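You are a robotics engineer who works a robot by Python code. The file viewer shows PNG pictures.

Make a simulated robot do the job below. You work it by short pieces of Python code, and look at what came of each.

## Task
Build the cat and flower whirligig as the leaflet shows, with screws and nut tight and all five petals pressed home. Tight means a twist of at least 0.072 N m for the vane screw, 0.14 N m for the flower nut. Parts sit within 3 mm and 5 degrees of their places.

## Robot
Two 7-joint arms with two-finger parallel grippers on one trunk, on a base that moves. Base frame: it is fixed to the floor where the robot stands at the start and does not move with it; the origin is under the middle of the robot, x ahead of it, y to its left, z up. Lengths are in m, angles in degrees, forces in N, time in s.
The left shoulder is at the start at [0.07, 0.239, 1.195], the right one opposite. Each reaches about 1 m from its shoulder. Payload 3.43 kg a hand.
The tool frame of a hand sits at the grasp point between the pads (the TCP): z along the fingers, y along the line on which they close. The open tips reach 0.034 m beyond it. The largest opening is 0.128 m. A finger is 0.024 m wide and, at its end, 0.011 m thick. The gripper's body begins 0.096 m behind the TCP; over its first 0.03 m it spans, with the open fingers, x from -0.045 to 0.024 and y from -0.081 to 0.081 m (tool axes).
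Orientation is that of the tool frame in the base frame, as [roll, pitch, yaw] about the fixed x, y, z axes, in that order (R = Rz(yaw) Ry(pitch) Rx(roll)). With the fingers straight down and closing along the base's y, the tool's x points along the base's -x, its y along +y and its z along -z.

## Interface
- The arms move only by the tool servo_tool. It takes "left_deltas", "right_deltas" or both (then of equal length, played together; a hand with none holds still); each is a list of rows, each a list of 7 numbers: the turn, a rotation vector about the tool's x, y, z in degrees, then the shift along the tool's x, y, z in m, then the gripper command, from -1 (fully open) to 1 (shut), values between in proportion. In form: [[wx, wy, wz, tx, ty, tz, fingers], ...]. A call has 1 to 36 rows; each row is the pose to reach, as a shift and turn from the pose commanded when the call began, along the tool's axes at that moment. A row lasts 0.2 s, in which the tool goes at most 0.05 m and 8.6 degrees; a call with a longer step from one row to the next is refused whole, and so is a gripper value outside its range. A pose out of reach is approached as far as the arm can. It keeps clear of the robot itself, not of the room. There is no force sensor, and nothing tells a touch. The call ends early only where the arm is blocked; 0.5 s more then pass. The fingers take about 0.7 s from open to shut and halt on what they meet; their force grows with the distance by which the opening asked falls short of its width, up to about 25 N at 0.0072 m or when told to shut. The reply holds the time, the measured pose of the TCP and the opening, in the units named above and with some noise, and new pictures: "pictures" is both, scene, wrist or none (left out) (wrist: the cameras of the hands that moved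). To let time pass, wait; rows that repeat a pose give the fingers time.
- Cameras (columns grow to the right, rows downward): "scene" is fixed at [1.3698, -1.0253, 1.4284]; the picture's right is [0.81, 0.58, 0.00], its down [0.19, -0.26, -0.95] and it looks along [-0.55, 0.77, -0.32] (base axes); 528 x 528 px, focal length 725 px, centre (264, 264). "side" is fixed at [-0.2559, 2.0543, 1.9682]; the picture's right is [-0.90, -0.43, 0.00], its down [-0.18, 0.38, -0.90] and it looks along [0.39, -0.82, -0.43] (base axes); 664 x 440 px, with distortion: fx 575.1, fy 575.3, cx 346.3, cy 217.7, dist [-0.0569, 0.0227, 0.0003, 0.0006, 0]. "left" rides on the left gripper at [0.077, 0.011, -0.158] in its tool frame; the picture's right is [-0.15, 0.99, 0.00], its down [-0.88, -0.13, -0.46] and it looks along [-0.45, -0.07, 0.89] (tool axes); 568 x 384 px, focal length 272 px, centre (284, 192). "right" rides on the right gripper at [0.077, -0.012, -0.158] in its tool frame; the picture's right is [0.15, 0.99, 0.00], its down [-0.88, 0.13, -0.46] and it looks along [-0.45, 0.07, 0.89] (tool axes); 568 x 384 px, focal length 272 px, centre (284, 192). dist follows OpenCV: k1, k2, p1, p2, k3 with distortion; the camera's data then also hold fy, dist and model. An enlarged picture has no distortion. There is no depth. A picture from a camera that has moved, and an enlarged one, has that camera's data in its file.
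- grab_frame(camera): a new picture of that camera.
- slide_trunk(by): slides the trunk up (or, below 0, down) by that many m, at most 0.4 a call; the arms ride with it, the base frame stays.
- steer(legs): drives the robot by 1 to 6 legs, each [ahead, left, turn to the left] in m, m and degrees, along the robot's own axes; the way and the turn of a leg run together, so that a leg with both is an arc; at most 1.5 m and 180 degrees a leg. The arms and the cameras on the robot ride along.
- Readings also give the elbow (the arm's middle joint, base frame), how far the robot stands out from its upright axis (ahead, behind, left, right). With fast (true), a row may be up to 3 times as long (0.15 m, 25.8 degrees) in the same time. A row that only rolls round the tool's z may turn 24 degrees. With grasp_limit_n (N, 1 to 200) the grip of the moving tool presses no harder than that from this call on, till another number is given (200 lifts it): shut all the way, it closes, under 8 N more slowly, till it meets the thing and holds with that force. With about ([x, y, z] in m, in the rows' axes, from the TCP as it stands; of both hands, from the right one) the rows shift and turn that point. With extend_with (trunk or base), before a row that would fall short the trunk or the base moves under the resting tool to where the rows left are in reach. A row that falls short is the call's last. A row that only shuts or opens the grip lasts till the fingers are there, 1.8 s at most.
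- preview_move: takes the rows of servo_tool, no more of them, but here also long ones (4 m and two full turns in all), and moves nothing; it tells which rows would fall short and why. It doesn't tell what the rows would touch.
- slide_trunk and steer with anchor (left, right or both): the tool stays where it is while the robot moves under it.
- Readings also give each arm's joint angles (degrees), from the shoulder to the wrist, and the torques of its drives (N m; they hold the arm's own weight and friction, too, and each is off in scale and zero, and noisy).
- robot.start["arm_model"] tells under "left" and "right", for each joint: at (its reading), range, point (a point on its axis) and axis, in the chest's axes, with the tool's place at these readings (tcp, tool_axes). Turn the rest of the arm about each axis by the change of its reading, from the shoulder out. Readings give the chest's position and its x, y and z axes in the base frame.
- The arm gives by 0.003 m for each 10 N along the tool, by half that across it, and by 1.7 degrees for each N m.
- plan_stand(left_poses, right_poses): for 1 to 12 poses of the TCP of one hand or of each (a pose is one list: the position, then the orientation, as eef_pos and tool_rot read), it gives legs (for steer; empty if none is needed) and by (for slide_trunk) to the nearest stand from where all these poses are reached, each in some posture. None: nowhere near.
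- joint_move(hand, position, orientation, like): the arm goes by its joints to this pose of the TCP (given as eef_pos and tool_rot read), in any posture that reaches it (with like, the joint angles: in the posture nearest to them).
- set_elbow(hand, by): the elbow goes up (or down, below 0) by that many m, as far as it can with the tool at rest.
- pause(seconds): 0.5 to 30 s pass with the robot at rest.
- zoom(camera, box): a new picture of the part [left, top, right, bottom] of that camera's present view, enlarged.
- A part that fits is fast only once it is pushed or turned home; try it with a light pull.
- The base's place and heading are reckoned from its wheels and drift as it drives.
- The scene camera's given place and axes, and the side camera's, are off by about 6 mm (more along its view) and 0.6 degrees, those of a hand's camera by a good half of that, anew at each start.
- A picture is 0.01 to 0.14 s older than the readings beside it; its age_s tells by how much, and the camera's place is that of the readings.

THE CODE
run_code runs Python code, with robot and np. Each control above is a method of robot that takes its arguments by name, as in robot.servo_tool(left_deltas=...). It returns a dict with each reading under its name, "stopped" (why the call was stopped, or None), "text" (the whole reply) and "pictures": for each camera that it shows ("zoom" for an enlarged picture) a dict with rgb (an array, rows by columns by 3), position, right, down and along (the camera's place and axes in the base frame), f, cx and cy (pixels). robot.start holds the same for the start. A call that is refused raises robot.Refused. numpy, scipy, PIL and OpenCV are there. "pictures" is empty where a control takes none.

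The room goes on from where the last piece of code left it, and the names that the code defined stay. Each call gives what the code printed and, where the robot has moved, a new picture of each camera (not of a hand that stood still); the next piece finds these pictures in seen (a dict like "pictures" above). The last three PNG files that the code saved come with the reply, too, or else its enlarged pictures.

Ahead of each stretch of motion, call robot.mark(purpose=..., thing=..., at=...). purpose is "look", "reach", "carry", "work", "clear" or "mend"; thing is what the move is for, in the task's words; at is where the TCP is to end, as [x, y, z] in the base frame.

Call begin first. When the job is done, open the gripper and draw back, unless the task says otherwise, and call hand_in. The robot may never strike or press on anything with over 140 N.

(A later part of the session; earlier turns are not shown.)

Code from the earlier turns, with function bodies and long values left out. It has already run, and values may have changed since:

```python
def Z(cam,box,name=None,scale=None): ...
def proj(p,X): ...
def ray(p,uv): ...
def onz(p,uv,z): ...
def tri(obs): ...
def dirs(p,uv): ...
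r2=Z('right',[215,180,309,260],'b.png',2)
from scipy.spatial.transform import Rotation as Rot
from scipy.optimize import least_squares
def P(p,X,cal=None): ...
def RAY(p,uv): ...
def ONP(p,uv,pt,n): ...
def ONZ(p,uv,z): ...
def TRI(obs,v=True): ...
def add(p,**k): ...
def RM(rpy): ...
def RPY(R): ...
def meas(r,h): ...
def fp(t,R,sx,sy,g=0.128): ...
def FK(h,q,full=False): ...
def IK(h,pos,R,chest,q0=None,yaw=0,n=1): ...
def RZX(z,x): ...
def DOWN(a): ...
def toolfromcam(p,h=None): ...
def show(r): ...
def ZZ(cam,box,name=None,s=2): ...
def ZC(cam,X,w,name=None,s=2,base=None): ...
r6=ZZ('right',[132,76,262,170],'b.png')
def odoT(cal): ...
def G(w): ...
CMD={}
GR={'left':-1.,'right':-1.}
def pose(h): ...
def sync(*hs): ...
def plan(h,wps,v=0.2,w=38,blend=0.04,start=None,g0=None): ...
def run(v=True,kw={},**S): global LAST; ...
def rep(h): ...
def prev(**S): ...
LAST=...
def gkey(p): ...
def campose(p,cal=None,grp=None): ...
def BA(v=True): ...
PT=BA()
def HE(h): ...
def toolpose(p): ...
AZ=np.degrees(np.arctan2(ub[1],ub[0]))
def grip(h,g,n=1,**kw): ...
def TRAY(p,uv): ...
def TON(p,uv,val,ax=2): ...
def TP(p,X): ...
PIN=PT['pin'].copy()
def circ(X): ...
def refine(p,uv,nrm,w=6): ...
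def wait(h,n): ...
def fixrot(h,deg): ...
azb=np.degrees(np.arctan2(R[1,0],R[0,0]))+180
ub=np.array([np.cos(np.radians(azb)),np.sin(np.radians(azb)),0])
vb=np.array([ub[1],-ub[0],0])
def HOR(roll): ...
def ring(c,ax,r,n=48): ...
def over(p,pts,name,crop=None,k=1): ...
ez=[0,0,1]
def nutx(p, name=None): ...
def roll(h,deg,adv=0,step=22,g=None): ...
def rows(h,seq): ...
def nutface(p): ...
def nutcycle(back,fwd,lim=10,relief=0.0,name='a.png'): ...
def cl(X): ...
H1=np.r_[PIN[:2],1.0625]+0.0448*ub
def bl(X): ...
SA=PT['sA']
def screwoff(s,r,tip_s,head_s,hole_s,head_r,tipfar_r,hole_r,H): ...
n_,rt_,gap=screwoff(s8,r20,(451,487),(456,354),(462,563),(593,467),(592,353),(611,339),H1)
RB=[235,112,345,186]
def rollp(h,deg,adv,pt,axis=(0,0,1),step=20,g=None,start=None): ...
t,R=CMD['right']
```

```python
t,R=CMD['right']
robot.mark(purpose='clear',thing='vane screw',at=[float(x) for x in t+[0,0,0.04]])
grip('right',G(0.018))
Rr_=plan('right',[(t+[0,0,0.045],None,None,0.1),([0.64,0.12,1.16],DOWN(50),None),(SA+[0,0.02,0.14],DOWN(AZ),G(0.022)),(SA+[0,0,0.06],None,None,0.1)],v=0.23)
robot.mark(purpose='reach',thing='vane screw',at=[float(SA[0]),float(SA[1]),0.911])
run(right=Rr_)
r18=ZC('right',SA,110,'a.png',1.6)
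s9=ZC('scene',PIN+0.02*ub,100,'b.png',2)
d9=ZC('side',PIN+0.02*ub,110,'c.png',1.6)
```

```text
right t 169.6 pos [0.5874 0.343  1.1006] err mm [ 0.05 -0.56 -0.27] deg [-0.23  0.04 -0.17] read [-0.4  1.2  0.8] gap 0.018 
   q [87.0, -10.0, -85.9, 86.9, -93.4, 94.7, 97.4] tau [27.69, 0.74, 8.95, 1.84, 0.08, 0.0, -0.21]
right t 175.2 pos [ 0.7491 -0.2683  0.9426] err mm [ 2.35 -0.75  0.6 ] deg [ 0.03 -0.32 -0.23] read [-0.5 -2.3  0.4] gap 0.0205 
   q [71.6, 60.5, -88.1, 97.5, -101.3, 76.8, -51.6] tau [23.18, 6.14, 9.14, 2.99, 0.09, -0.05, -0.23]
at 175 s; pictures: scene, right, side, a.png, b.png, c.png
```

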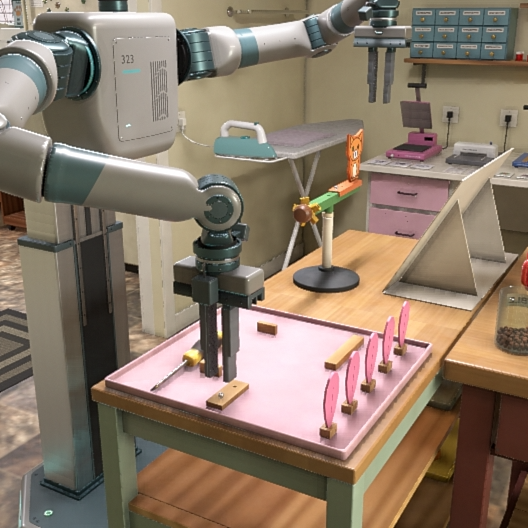

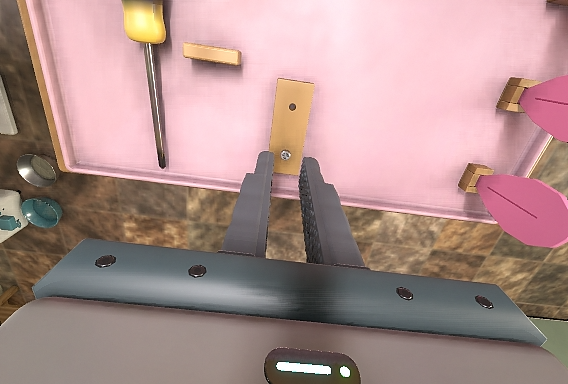

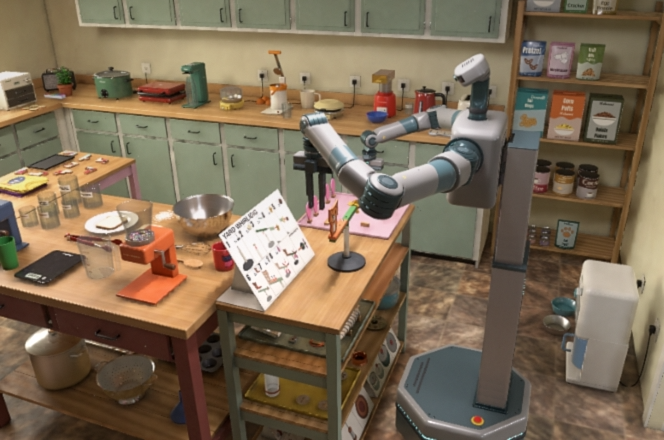

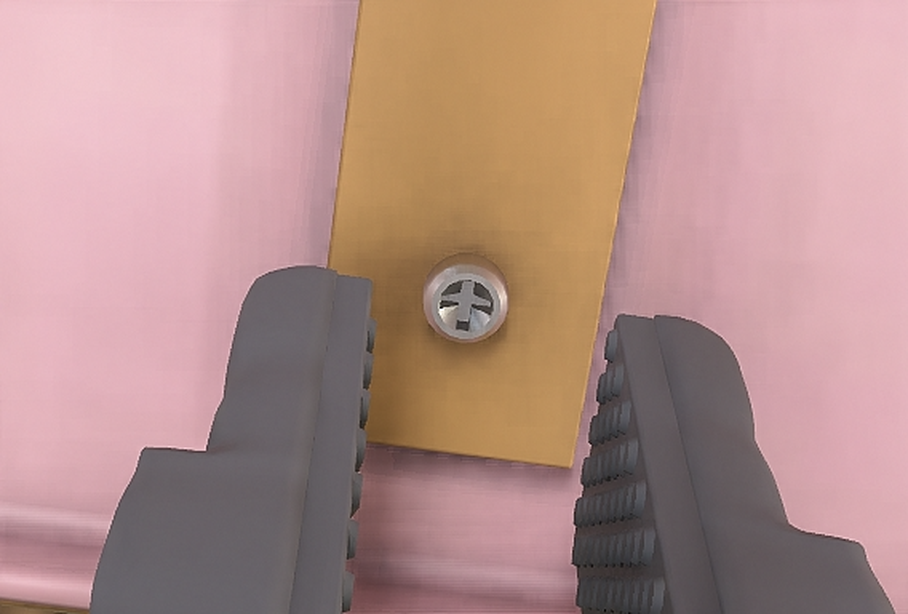

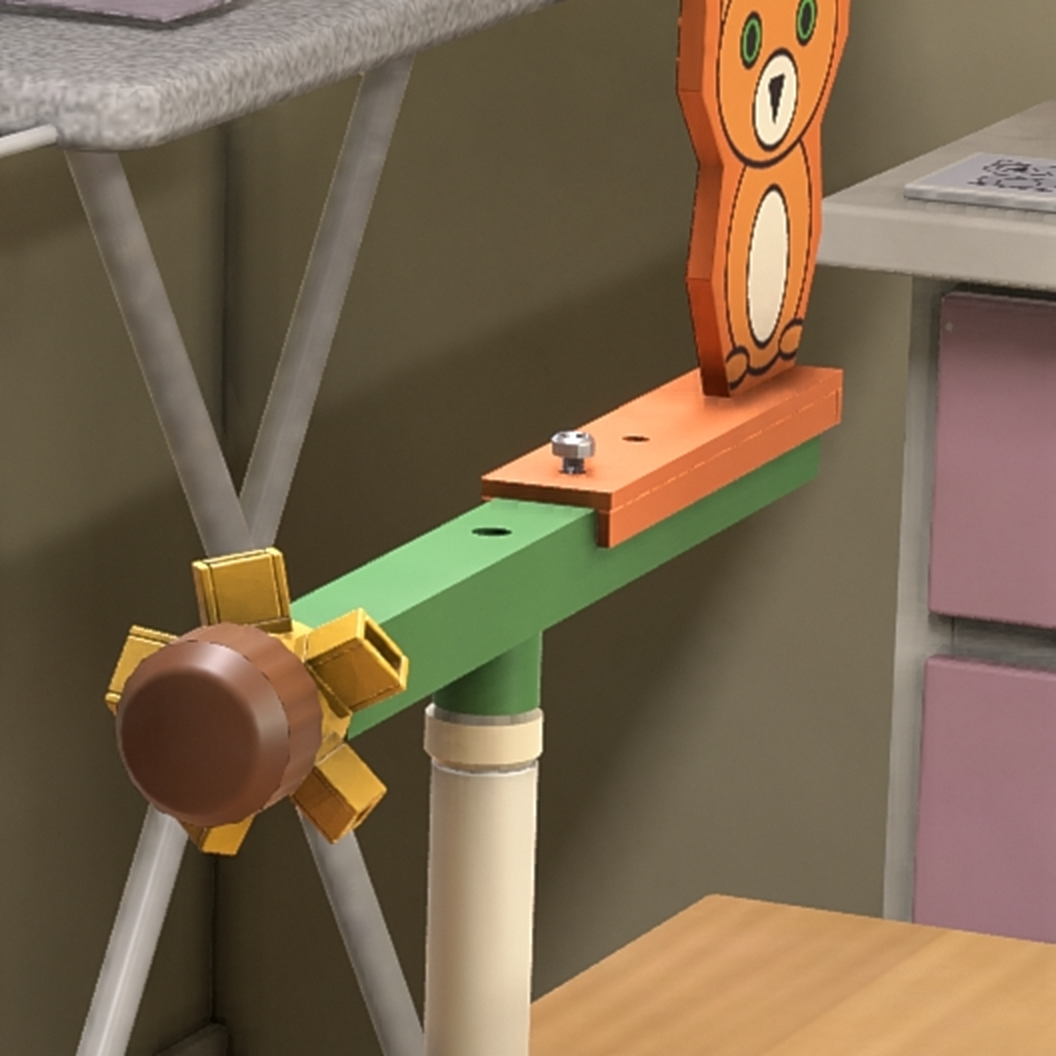

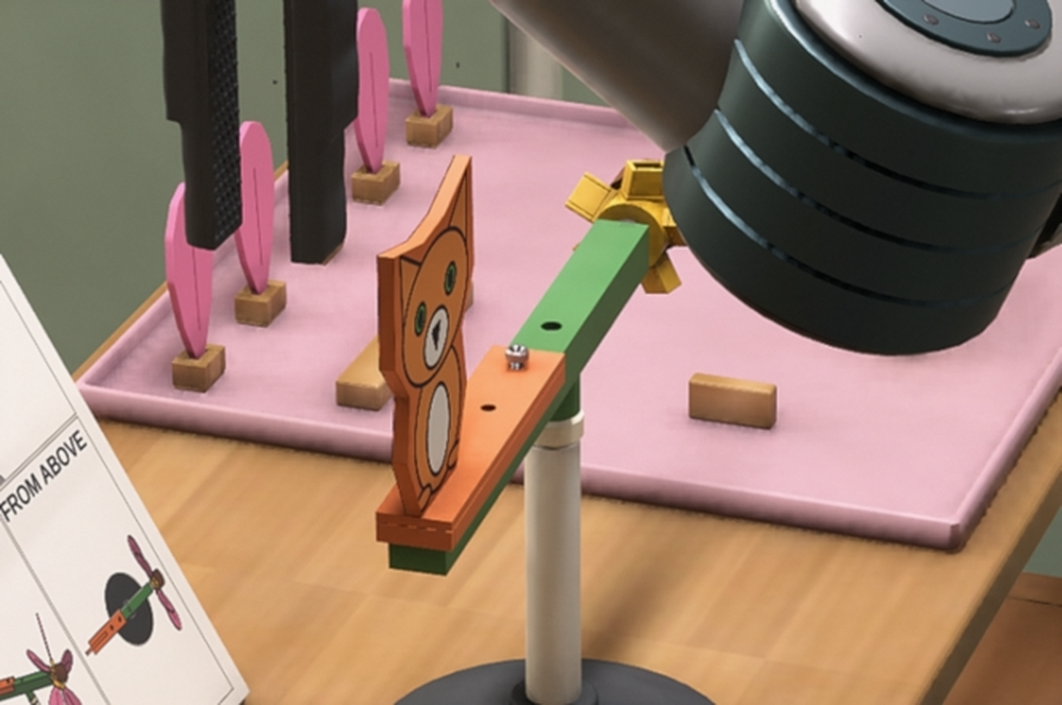

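```python
def beamaz(p,uv,rad,lat=0):
    f=lambda x:P(p,np.r_[PIN[:2],x[1]]+rad*np.array([np.cos(x[0]),np.sin(x[0]),0])+lat*np.array([np.sin(x[0]),-np.cos(x[0]),0]))-uv
    s=least_squares(f,[1.7,1.06]);return np.degrees(s.x[0]),s.x[1]
print(beamaz(s9,(636,438),0.0817),beamaz(s9,(842,369),0.1723,0.0143),beamaz(d9,(488,408),0.0817),beamaz(d9,(376,513),0.1723,0.0143),beamaz(d9,(450,522),0.1723,-0.0143),ONP(s9,(492,531),PIN,n_))
def setaz(a):
    global azb,ub,vb
    azb=a;ub=np.array([np.cos(np.radians(a)),np.sin(np.radians(a)),0]);vb=np.array([ub[1],-ub[0],0])
setaz(beamaz(s9,(842,369),0.1723,0.0143)[0])
t,R=CMD['right'];c=TON(r18,(466,308),0.0608);print(c)
Ts=t+R@np.array([c[0],c[1],0.0608-0.0292])
run(right=plan('right',[(Ts,None,G(0.016))],v=0.05))
grip('right',1,grasp_limit_n=15)
r19=ZC('right',SA,95,'a.png',1.3)
t,R=CMD['right'];Rp=DOWN(azb+28);H2=np.r_[PIN[:2],1.0625]+0.0817*ub
T=H2+[-0.0003,0.001,0.008]-Rp@np.array([0.0005,-0.0003,0.0452])
Rr_=plan('right',[(t+[0,0,0.02],None,None,0.05),(t+[-0.01,0.04,0.10],None,None),([0.63,0.14,1.16],None,None),(T+[0,0,0.022]-0.03*ub,Rp,None),(T+[0,0,0.012],None,None,0.07),(T,None,None,0.05)],v=0.22)
prev(right=Rr_)
robot.mark(purpose='carry',thing='vane screw',at=[float(x) for x in T])
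run(right=Rr_)
r20=ZZ('right',[240,125,335,189],'b.png',2)
s8=ZC('scene',H2+[0,0,0.012],50,'c.png',1.8)
```

```text
(np.float64(98.9625208315149), np.float64(1.0624072398533133)) (np.float64(98.97461298429687), np.float64(1.0613687269995284)) (np.float64(98.79832099252158), np.float64(1.0612731291113113)) (np.float64(98.98184052959489), np.float64(1.0592336439689978)) (np.float64(98.84738299830528), np.float64(1.0596752805804204)) [0.5934 0.2968 1.0594]
[ 0.0011 -0.001   0.0608]
right t 177.1 pos [ 0.747  -0.2668  0.9109] err mm [ 1.36 -0.22  0.57] deg [-0.02 -0.02  0.16] read [ 1.9 -1.2  0.8] gap 0.0161 
   q [68.8, 59.1, -88.8, 95.5, -102.9, 74.2, -52.2] tau [22.56, 8.32, 8.92, 2.83, 0.14, -0.13, -0.24]
right t 177.7 pos [ 0.7468 -0.2665  0.9112] err mm [1.1  0.03 0.87] deg [-0.04  0.02  0.13] read [ 1.9 -1.3  0.8] gap 0.008 
   q [68.9, 59.1, -88.8, 95.5, -102.9, 74.3, -52.2] tau [22.07, 7.07, 8.54, 2.7, -0.03, 0.01, -0.16]
every row is in reach
right t 183.3 pos [0.5818 0.3771 1.1154] err mm [ 0.9  -1.22 -0.31] deg [ 0.09 -0.18 -0.04] read [-1.2  0.8 -1.3] gap 0.0081 
   q [90.1, -14.6, -86.2, 81.1, -90.9, 93.5, -25.2] tau [27.31, 1.62, 8.9, 2.17, 0.1, -0.03, -0.16]
at 183 s; pictures: scene, right, side, a.png, b.png, c.png
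```

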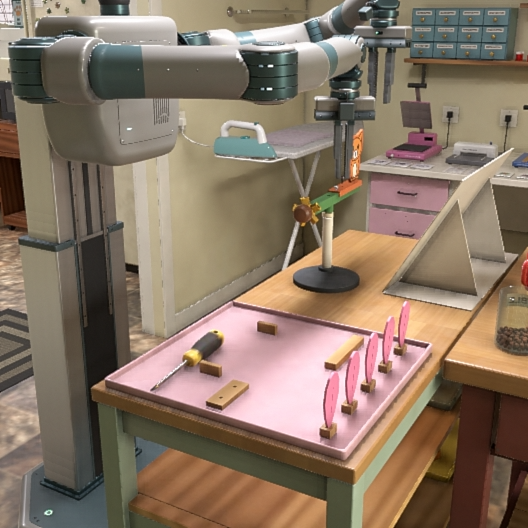

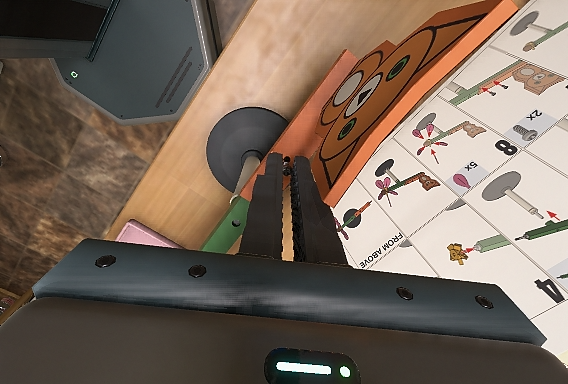

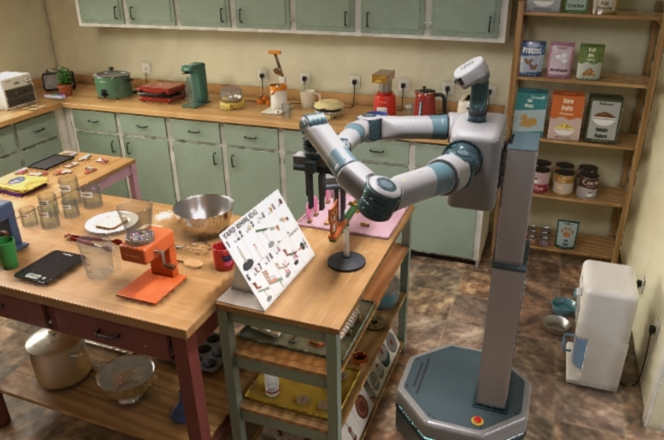

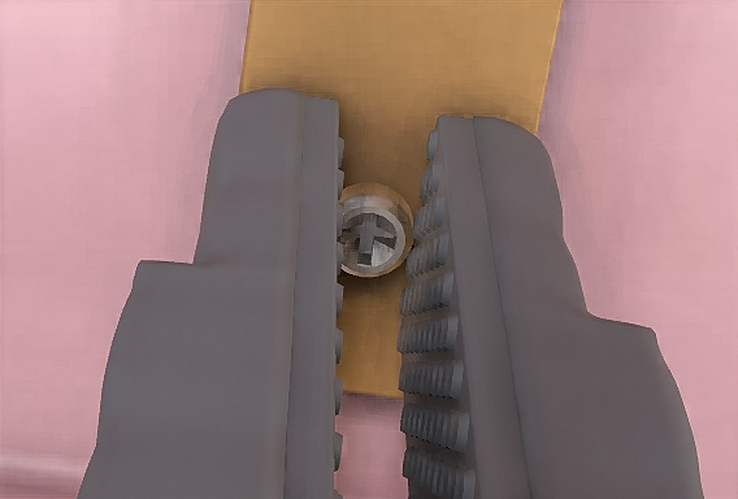

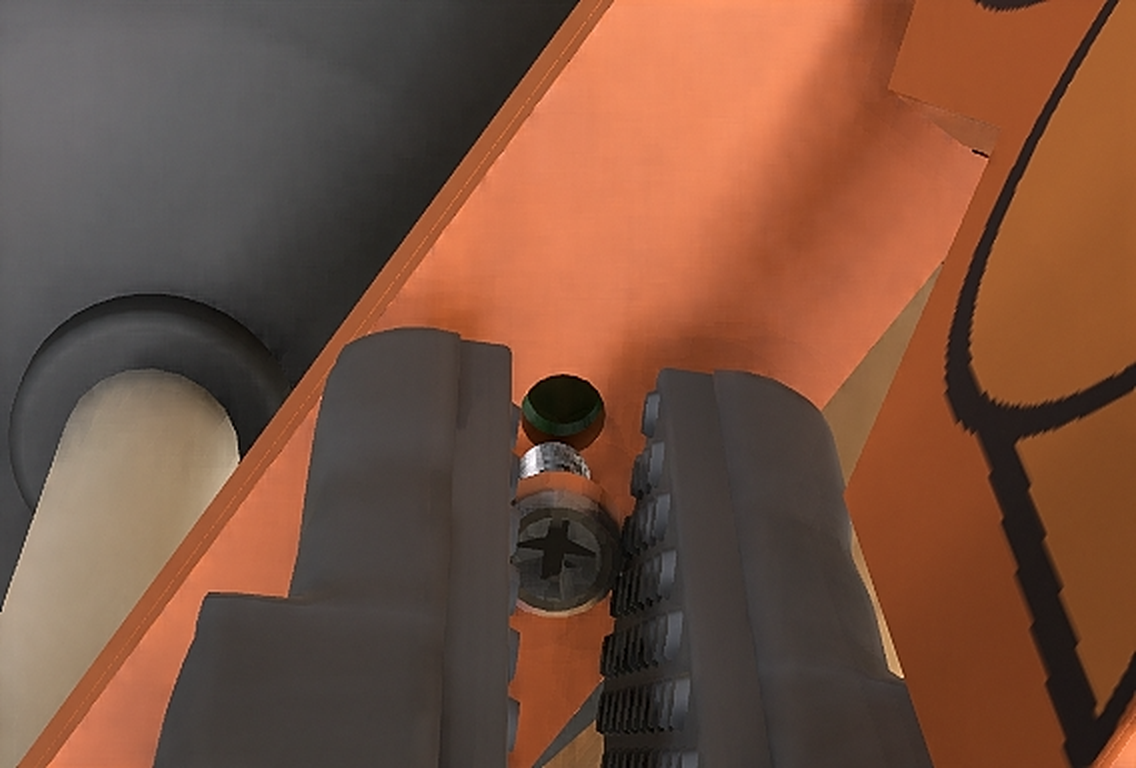

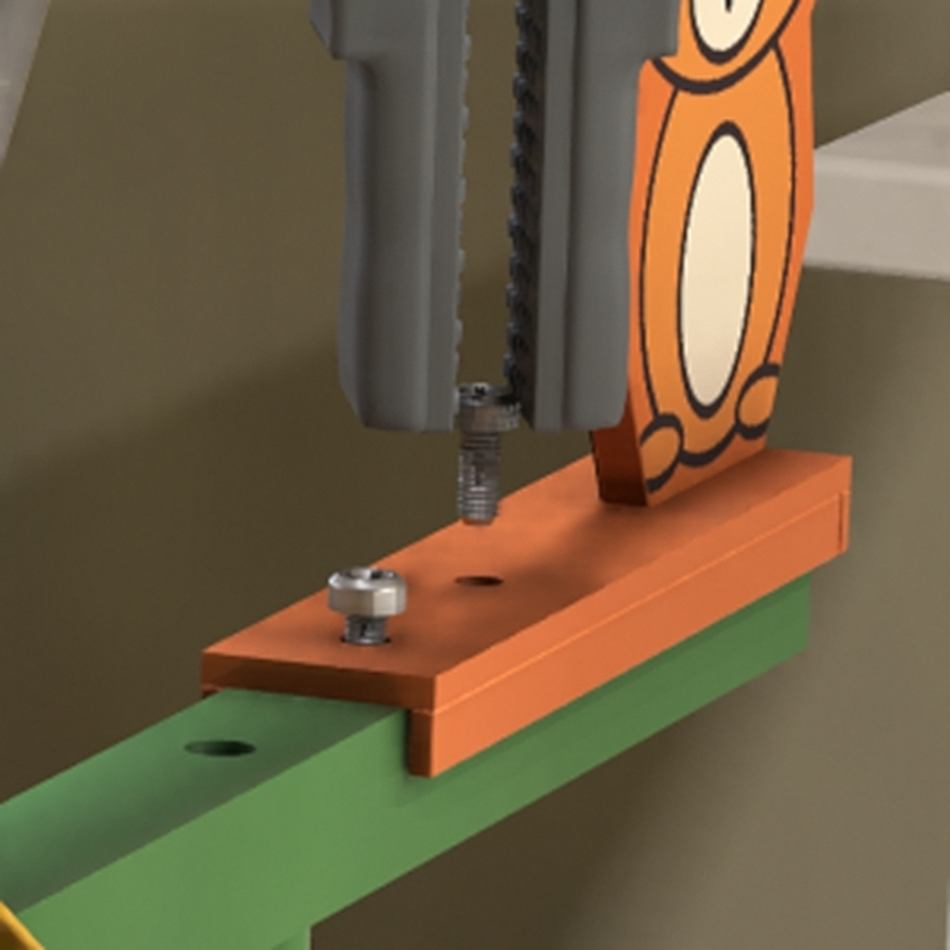

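```python
n_,rt_,gap=screwoff(s8,r20,(478,521),(484,390),(479,581),(556,557),(554,442),(564,414),H2)
zc_=0.0292+0.0155+gap
print('beam hole near edge',TON(r20,(563,423),zc_+0.0035),'sides',TON(r20,(531,398),zc_+0.0035),TON(r20,(597,402),zc_+0.0035),'cat hole',TON(r20,(564,375),zc_),TON(r20,(564,453),zc_))
over(r20,[TP(r20,ring([0.0015,0.0002,zc_],ez,0.0029,24)),TP(r20,ring([0.0019,0.0002,zc_+0.0035],ez,0.0024,24))],'a.png',(480,340,660,500),5)
```

```text
len 0.01568585019470281 gap 0.007570967508418347 head [ 0.0002 -0.0003  0.0292] tip [-0.0003 -0.0006  0.0444] hole [0.0013 0.0004 0.0525]
scene right: tip->hole 0.0003911727802701941 head->hole 0.0002823867940934477 | hand: tip->hole 0.0007196477084320051 0.0016321782409494325 head->hole 0.0005492407767011039 0.0011248368931565454
beam hole near edge [-0.0006  0.0006  0.0558] sides [ 0.0009 -0.0019  0.0558] [0.0013 0.0027 0.0558] cat hole [ 0.0041 -0.0001  0.0523] [-0.0015  0.0008  0.0523]
at 183 s; pictures: a.png
```

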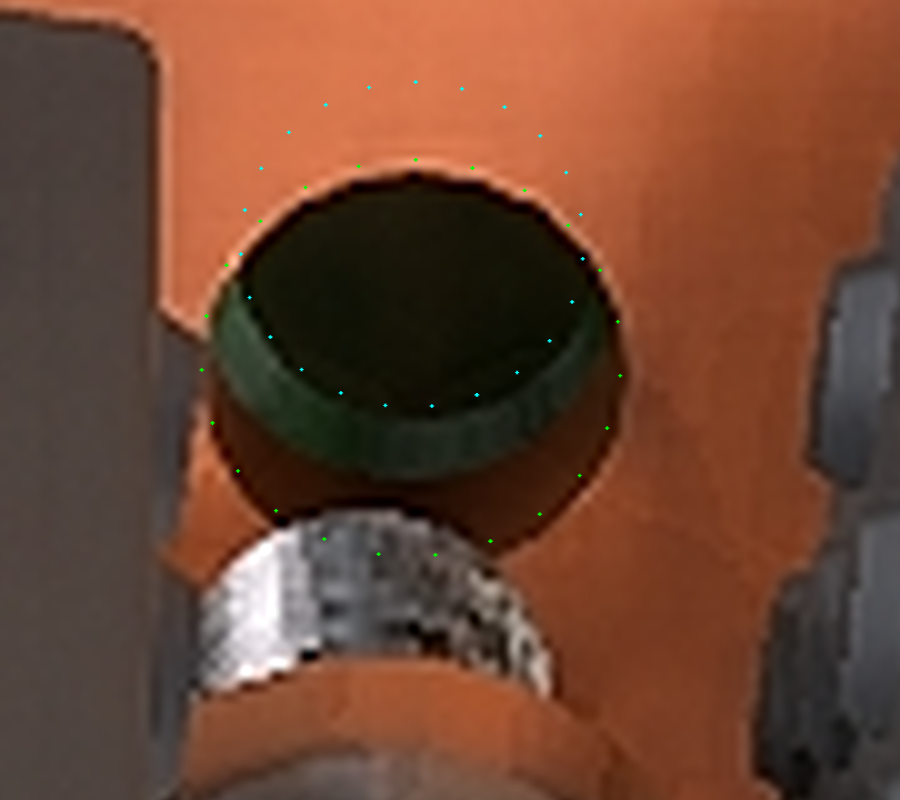

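```python
t,R=CMD['right'];t=t+R@np.array([0.0018,0.00055,0])
run(right=plan('right',[(t+[0,0,-0.003],None,None),(t+[0,0,-0.0085],None,None,0.012)],v=0.015))
r20=ZZ('right',[240,125,335,189],'b.png',2)
s8=ZC('scene',H2+[0,0,0.012],50,'c.png',1.5)
```

```text
right t 184.8 pos [0.5798 0.3792 1.1073] err mm [-0.49 -0.92  0.05] deg [ 0.12 -0.16 -0.14] read [ 0.2 -0.2  0.6] gap 0.0081 
   q [89.5, -14.8, -86.8, 80.9, -91.4, 93.0, -25.3] tau [26.38, 0.22, 9.07, 1.15, 0.02, -0.18, -0.19]
at 185 s; pictures: scene, right, side, b.png, c.png
```

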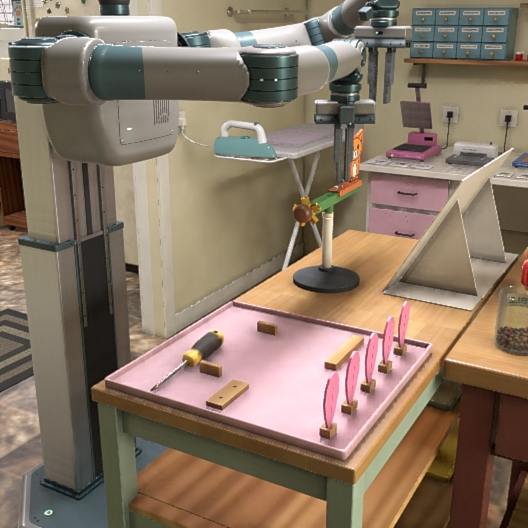

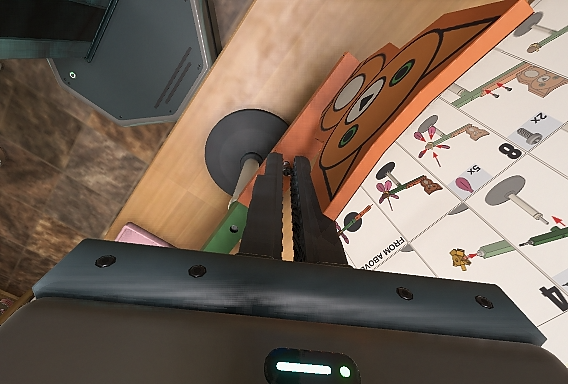

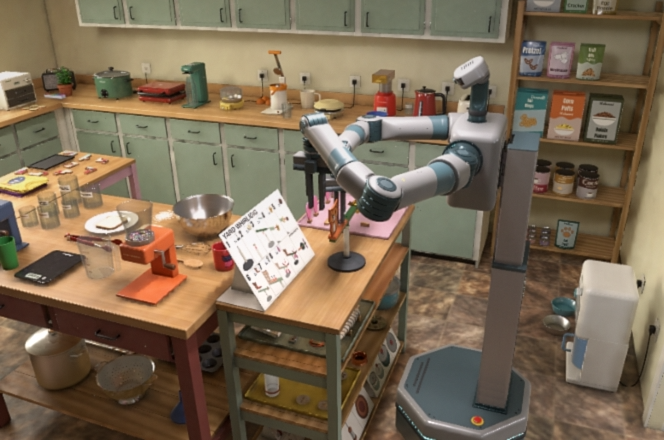

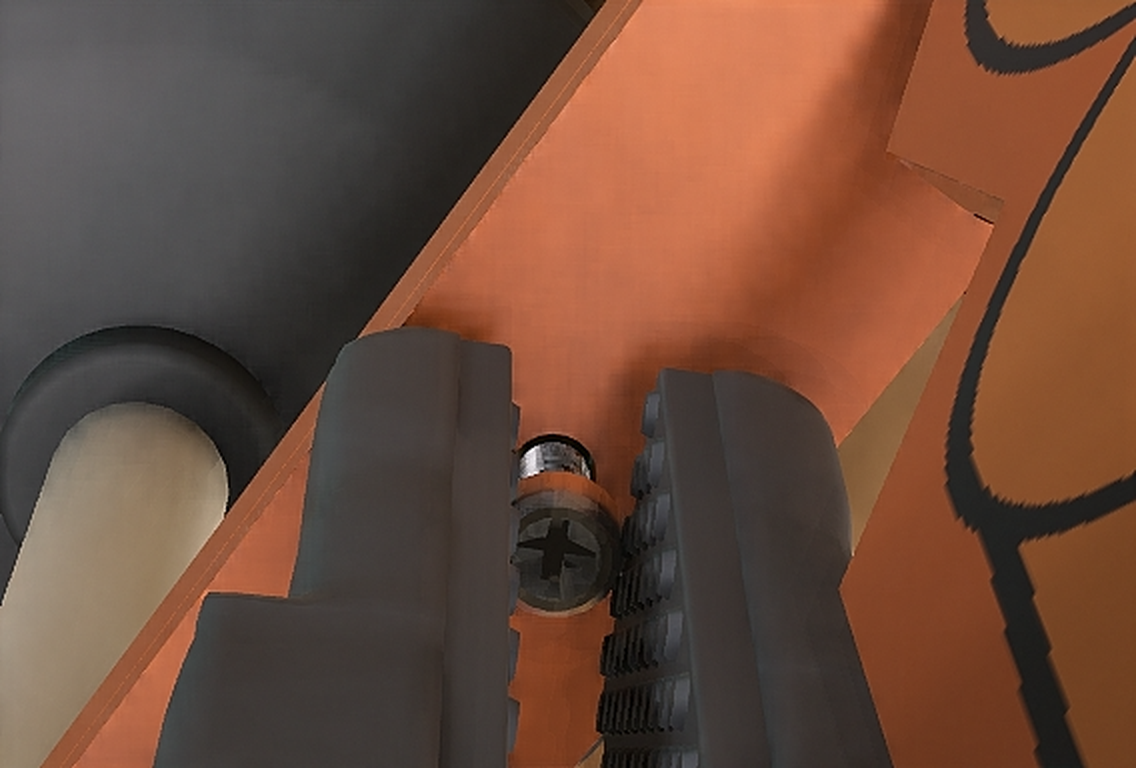

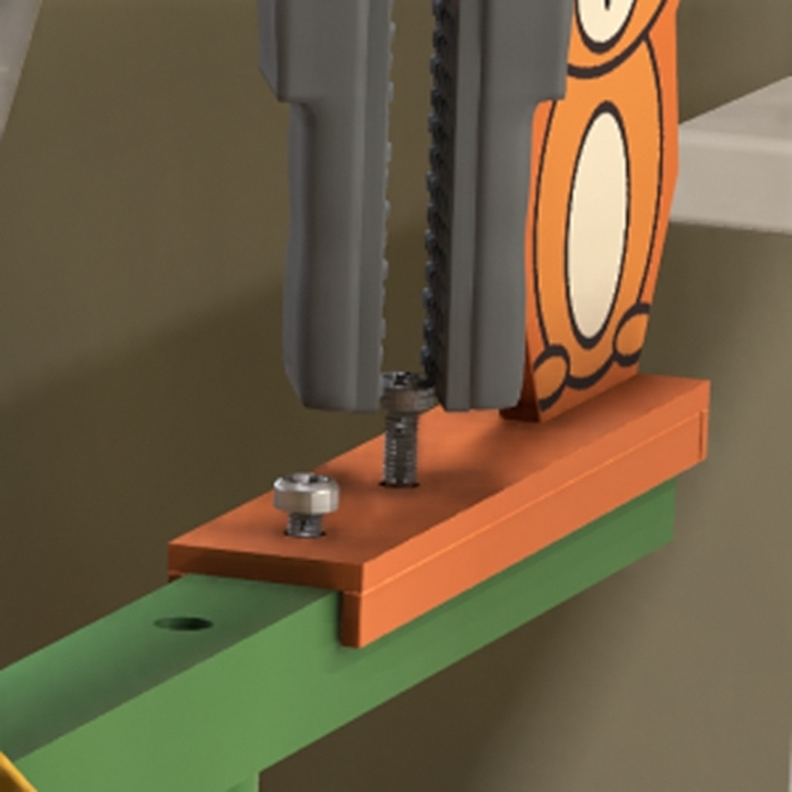

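```python
t,R=CMD['right'];t=t+R@np.array([0.00055,0,0])
run(right=plan('right',[(t+[0,0,-0.001],None,None,0.004),(t+[0,0,-0.005],None,None,0.008)],v=0.01))
s8=ZC('scene',H2+[0,0,0.012],50,'a.png',1.3)
print(LAST['right_joint torques'])
```

```text
right t 186.0 pos [0.5799 0.3804 1.1022] err mm [-0.09 -0.19  0.05] deg [ 0.14 -0.18 -0.12] read [-1.  -0.9 -0. ] gap 0.0081 
   q [89.1, -14.9, -87.1, 81.0, -91.7, 92.7, -25.1] tau [26.56, 0.71, 8.78, 1.82, 0.01, -0.08, -0.13]
[26.56, 0.71, 8.78, 1.82, 0.01, -0.08, -0.13]
at 186 s; pictures: scene, right, side, a.png
```

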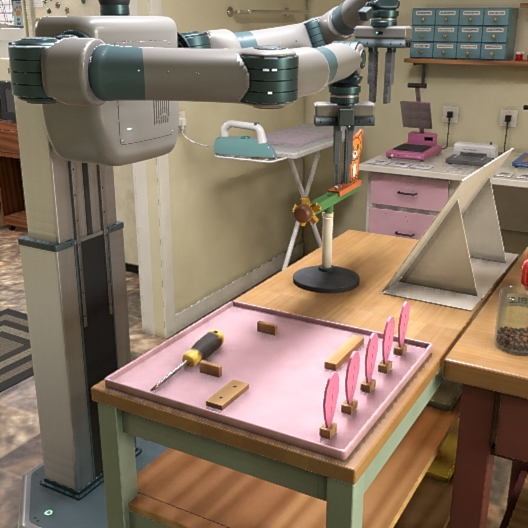

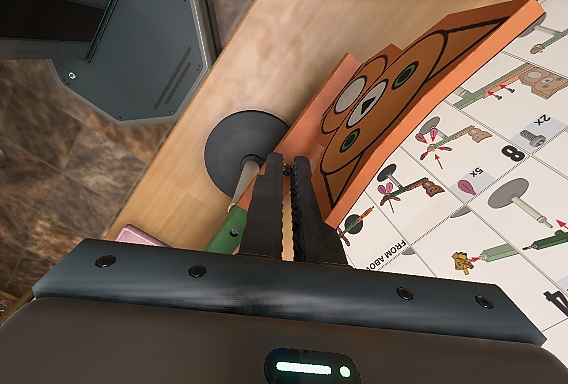

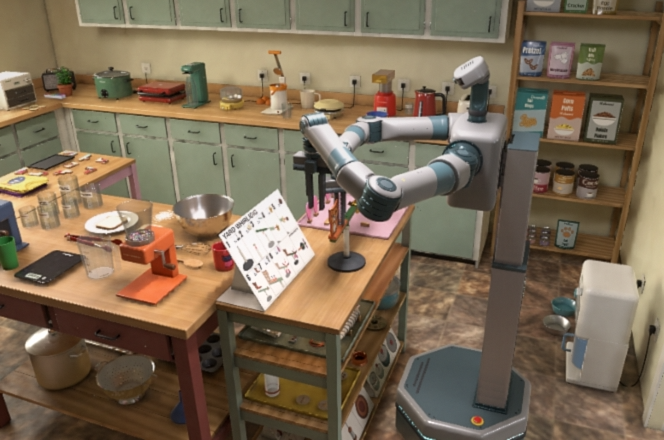

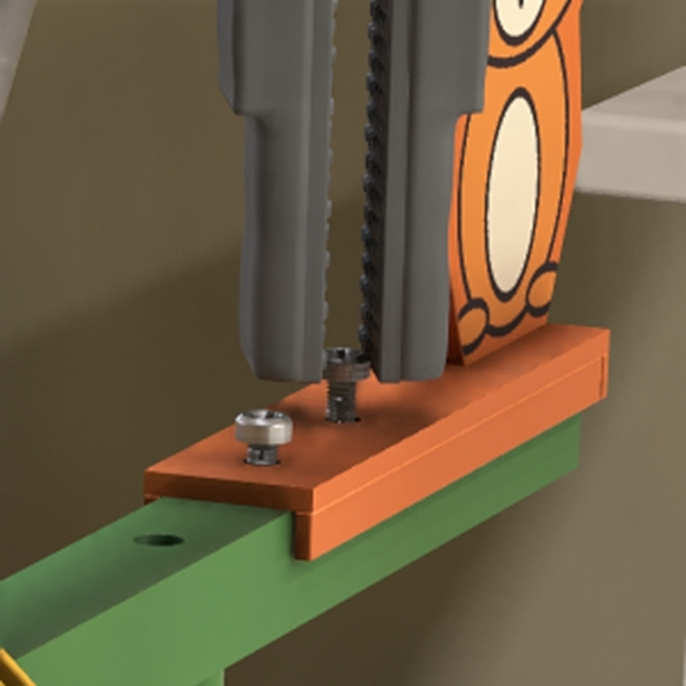

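```python
t,R=CMD['right']
run(right=plan('right',[(t+[0,0,-0.004],None,None)],v=0.008))
s8=ZC('scene',H2+[0,0,0.012],50,'a.png',1.3)
```

```text
right t 186.9 pos [0.5783 0.3801 1.0999] err mm [-1.64 -0.43  1.72] deg [ 0.01 -0.13 -0.03] read [ 1.8 -0.5 -0.8] gap 0.0081 
   q [88.9, -14.9, -87.4, 80.8, -91.9, 92.5, -25.2] tau [25.35, -1.11, 8.53, 1.52, 0.07, -0.28, -0.12]
at 187 s; pictures: scene, right, side, a.png
```

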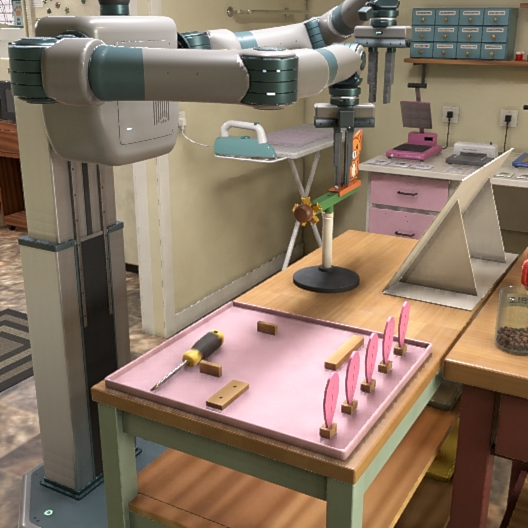

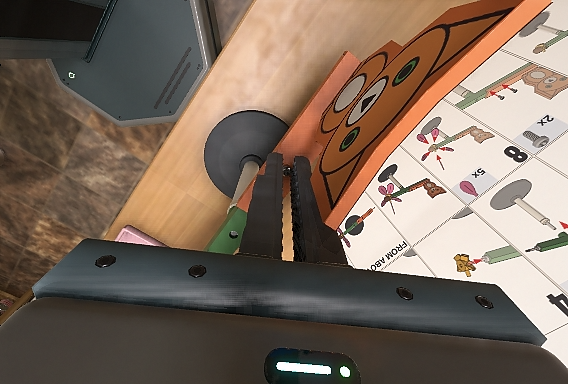

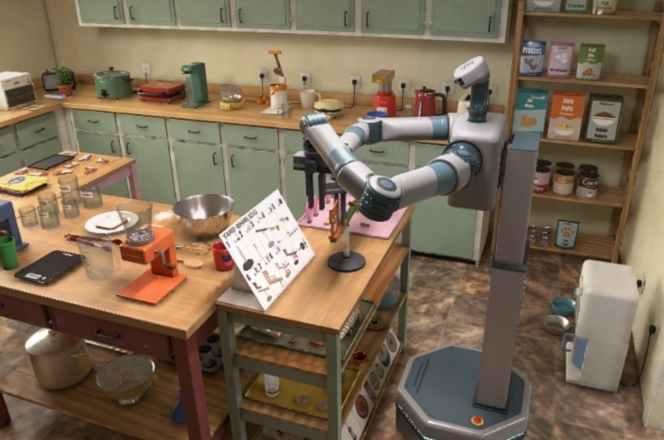

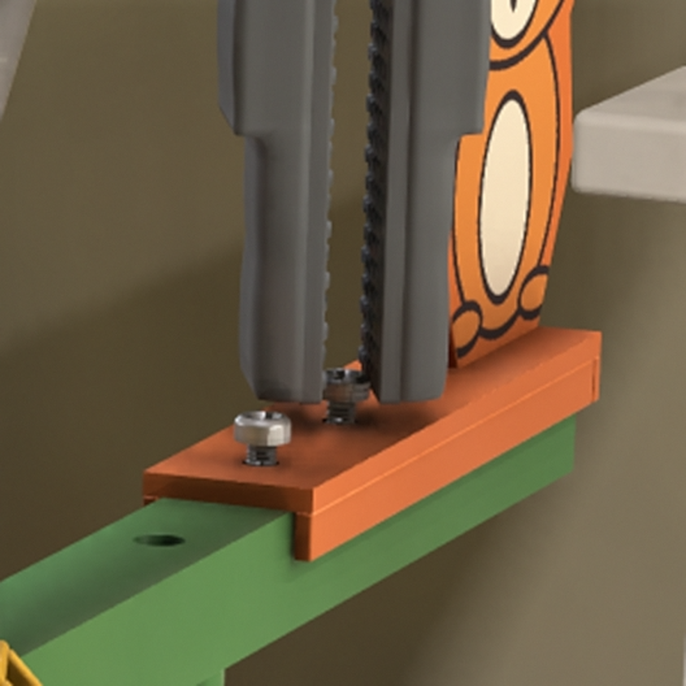

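```python
robot.mark(purpose='work',thing='vane screw',at=[float(x) for x in CMD['right'][0]])
run(right=rollp('right',58,0.0002,[0.0002,-0.0004,0.03],step=10))
s8=ZC('scene',H2+[0,0,0.012],50,'a.png',1.3)
t,R=CMD['right']
run(right=plan('right',[(t+[0,0,0.0025],None,None)],v=0.008))
s9=ZC('scene',H2+[0,0,0.012],50,'b.png',1.3)
```

```text
right t 188.8 pos [0.5798 0.3786 1.0996] err mm [ 0.01 -1.54  1.62] deg [-0.41 -0.11 -0.03] read [-1.5  1.6 -1.2] gap 0.0081 
   q [88.8, -15.2, -87.4, 80.5, -92.0, 92.9, 32.8] tau [26.18, 0.14, 8.65, 1.41, 0.23, -0.6, -0.17]
right t 189.8 pos [0.5806 0.3788 1.1005] err mm [ 0.73 -1.31 -0.01] deg [-0.41 -0.18 -0.07] read [-2.2  0.4 -0.6] gap 0.0081 
   q [88.9, -15.1, -87.2, 80.6, -91.8, 93.0, 32.7] tau [27.79, 0.16, 9.82, 1.87, 0.11, -0.36, -0.31]
at 190 s; pictures: scene, right, side, a.png, b.png
```

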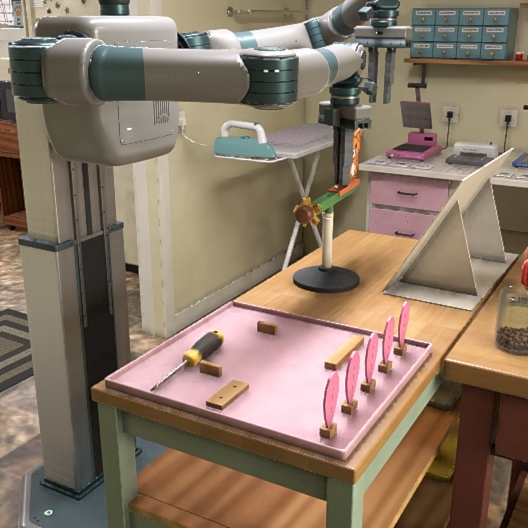

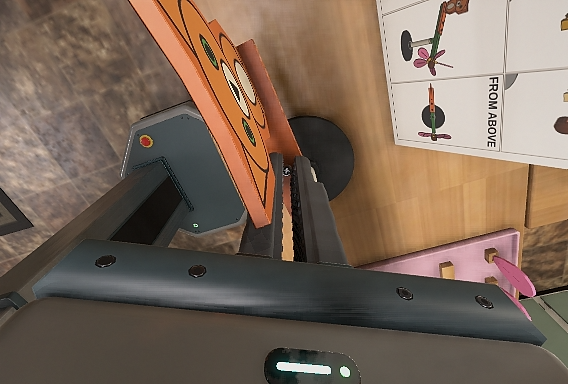

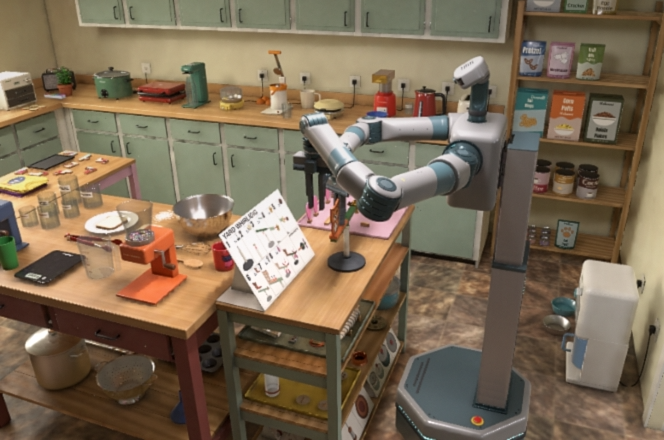

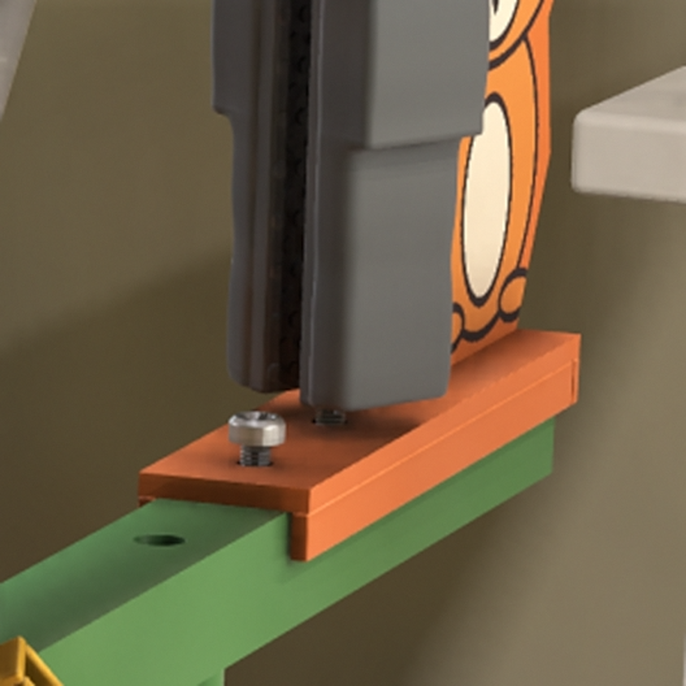

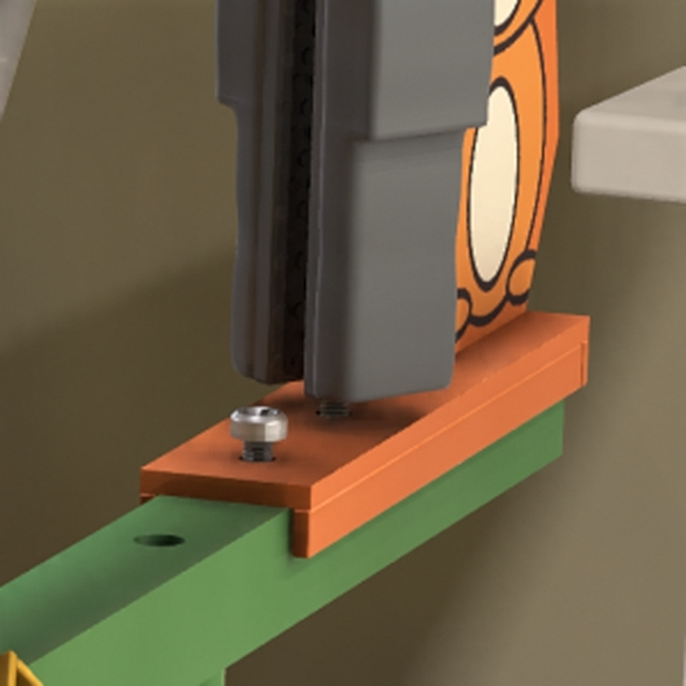

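```python
t,R=CMD['right']
robot.mark(purpose='clear',thing='vane screw',at=[float(x) for x in t+[0,0,0.04]])
run(v=False,right=[(t+[0,0,-0.001],R,GR['right']),(t+[0,0,-0.001],R,G(0.015)),(t+[0,0,-0.001],R,G(0.015)),(t+[0,0,-0.001],R,G(0.015))])
DT=PT['dtip'];ud=np.array([0.6127,-0.109,0.882])-DT;DL=np.linalg.norm(ud);ud/=DL;azd=np.degrees(np.arctan2(ud[1],ud[0]));print(DL,azd,ud)
DG=DT+0.133*ud
Rr_=plan('right',[(t+[0,0,0.015],None,None,0.06),(t+[0,0,0.04]-0.03*ub,None,None,0.12),([0.615,0.12,1.15],DOWN(85),G(0.03)),(DG+[0,0.02,0.13],DOWN(azd),G(0.05)),(DG+[0,0,0.075],None,None,0.1)],v=0.23)
robot.mark(purpose='reach',thing='screwdriver',at=[float(x) for x in DG+[0,0,0.02]])
run(right=Rr_)
r23=ZC('right',DT+0.12*ud,340,'a.png')
s9=ZC('scene',DT+0.11*ud,100,'b.png',1.8)
```

```text
0.20419778425912352 98.1666489344633 [-0.1419  0.9887  0.0494]
right t 195.9 pos [ 0.6252 -0.1806  0.9545] err mm [ 2.44 -1.16  0.97] deg [-0.36 -0.2  -0.1 ] read [-0.9  0.4 -0.6] gap 0.0495 
   q [69.6, 61.6, -89.0, 124.4, -108.1, 81.8, -27.9] tau [19.8, 6.27, 7.95, 3.12, 0.09, 0.05, -0.09]
at 196 s; pictures: scene, right, side, a.png, b.png
```

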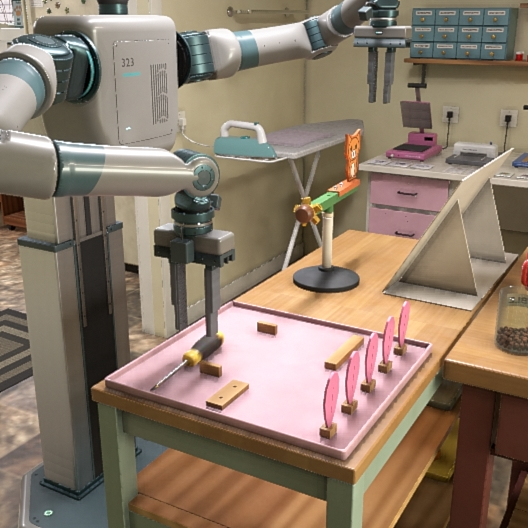

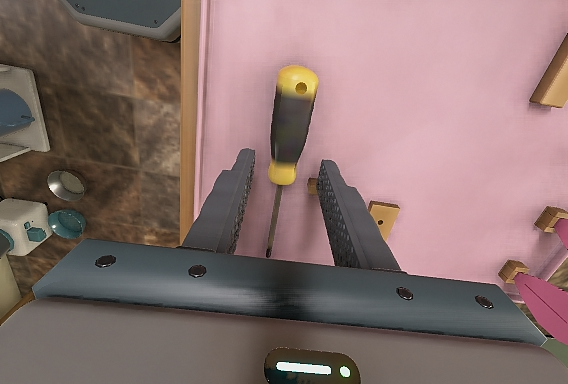

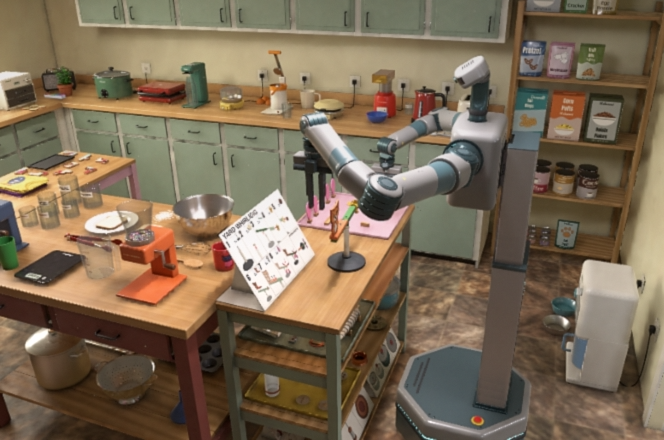

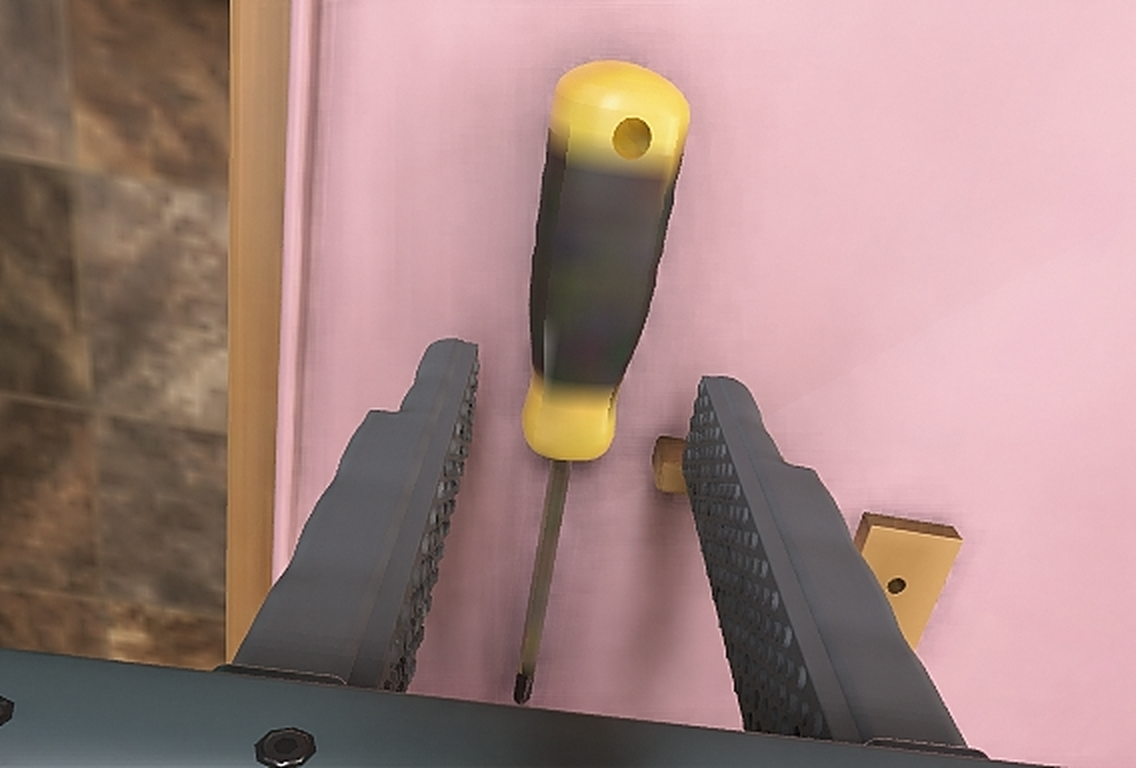

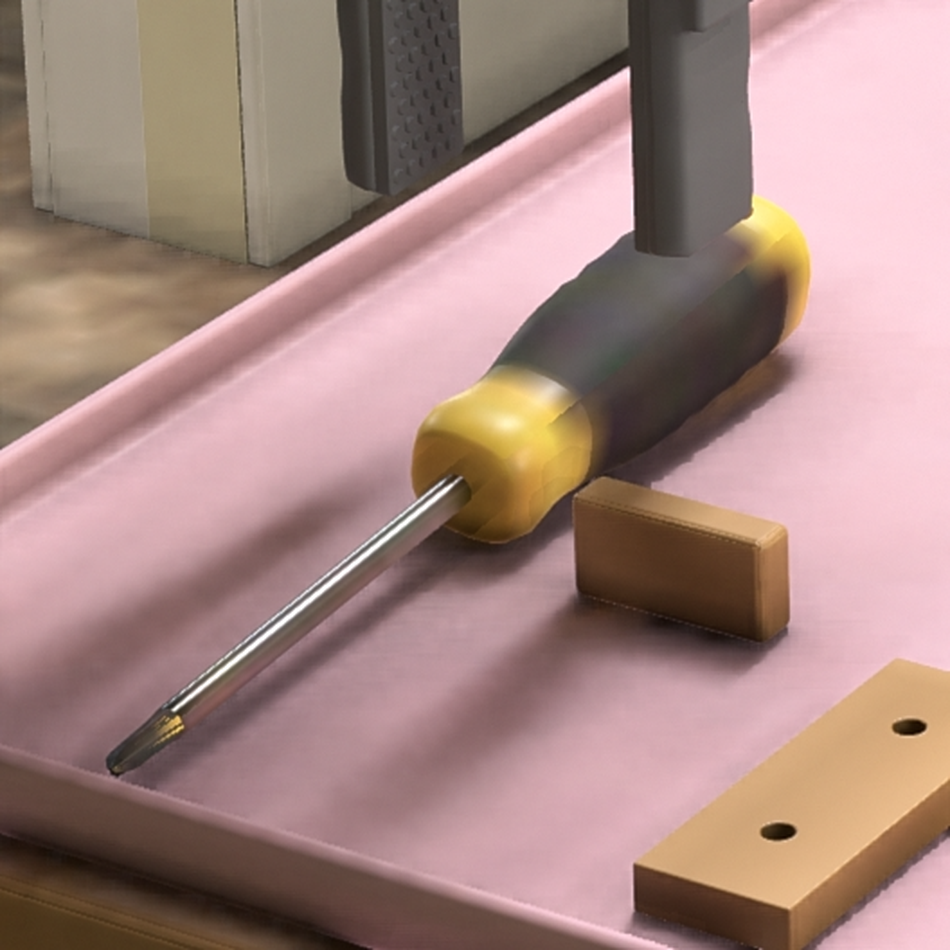

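```python
t,R=CMD['right']
sb=TRI([(s9,(459,487)),(r23,(562,455))]);tp=TRI([(s9,(112,770)),(r23,(521,702)),(r2,(207,154)),(r6,(91,80))]);print(sb-tp,np.linalg.norm(sb-tp))
zt=t[2]+0.0007
for nm,a,b,z in[('bulb',(524,425),(616,432),0.879),('neck',(532,380),(620,390),0.880),('mid',(530,290),(656,300),0.881),('mid2',(536,230),(667,243),0.882),('rear',(552,105),(689,120),0.883)]:
    A=TON(r23,a,zt-z);B=TON(r23,b,zt-z);print(nm,(A+B)/2,np.linalg.norm(A-B))
print('shaft',TON(r23,(562,461),zt-0.878),TON(r23,(524,675),zt-0.8725),'tip',TON(r23,(521,703),zt-0.872),'butt',TON(r23,(617,60),zt-0.883))
```

```text
[ 0.6296 -0.2121  0.8793] [array([-4.4, -0.7]), array([ 2.5, -1.1])]
[ 0.6421 -0.311   0.8713] [array([-0.1,  0.7]), array([-1.6,  0.1]), array([0.4, 0.3]), array([0.6, 2.8])]
[-0.0125  0.099   0.008 ] 0.10006032303235916
bulb [-0.0232  0.0001  0.0752] 0.026049238100415612
neck [-0.0097 -0.0002  0.0742] 0.024336451887018728
mid [0.016  0.0005 0.0732] 0.032995734689866954
mid2 [0.0314 0.0003 0.0722] 0.033240869475046946
rear [0.0608 0.     0.0712] 0.032660909066857625
shaft [-0.0341 -0.0006  0.0762] [-0.1173 -0.0018  0.0817] tip [-0.1298 -0.0013  0.0822] butt [ 0.0718 -0.0027  0.0712]
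at 196 s; pictures: none, as the robot has not moved
```

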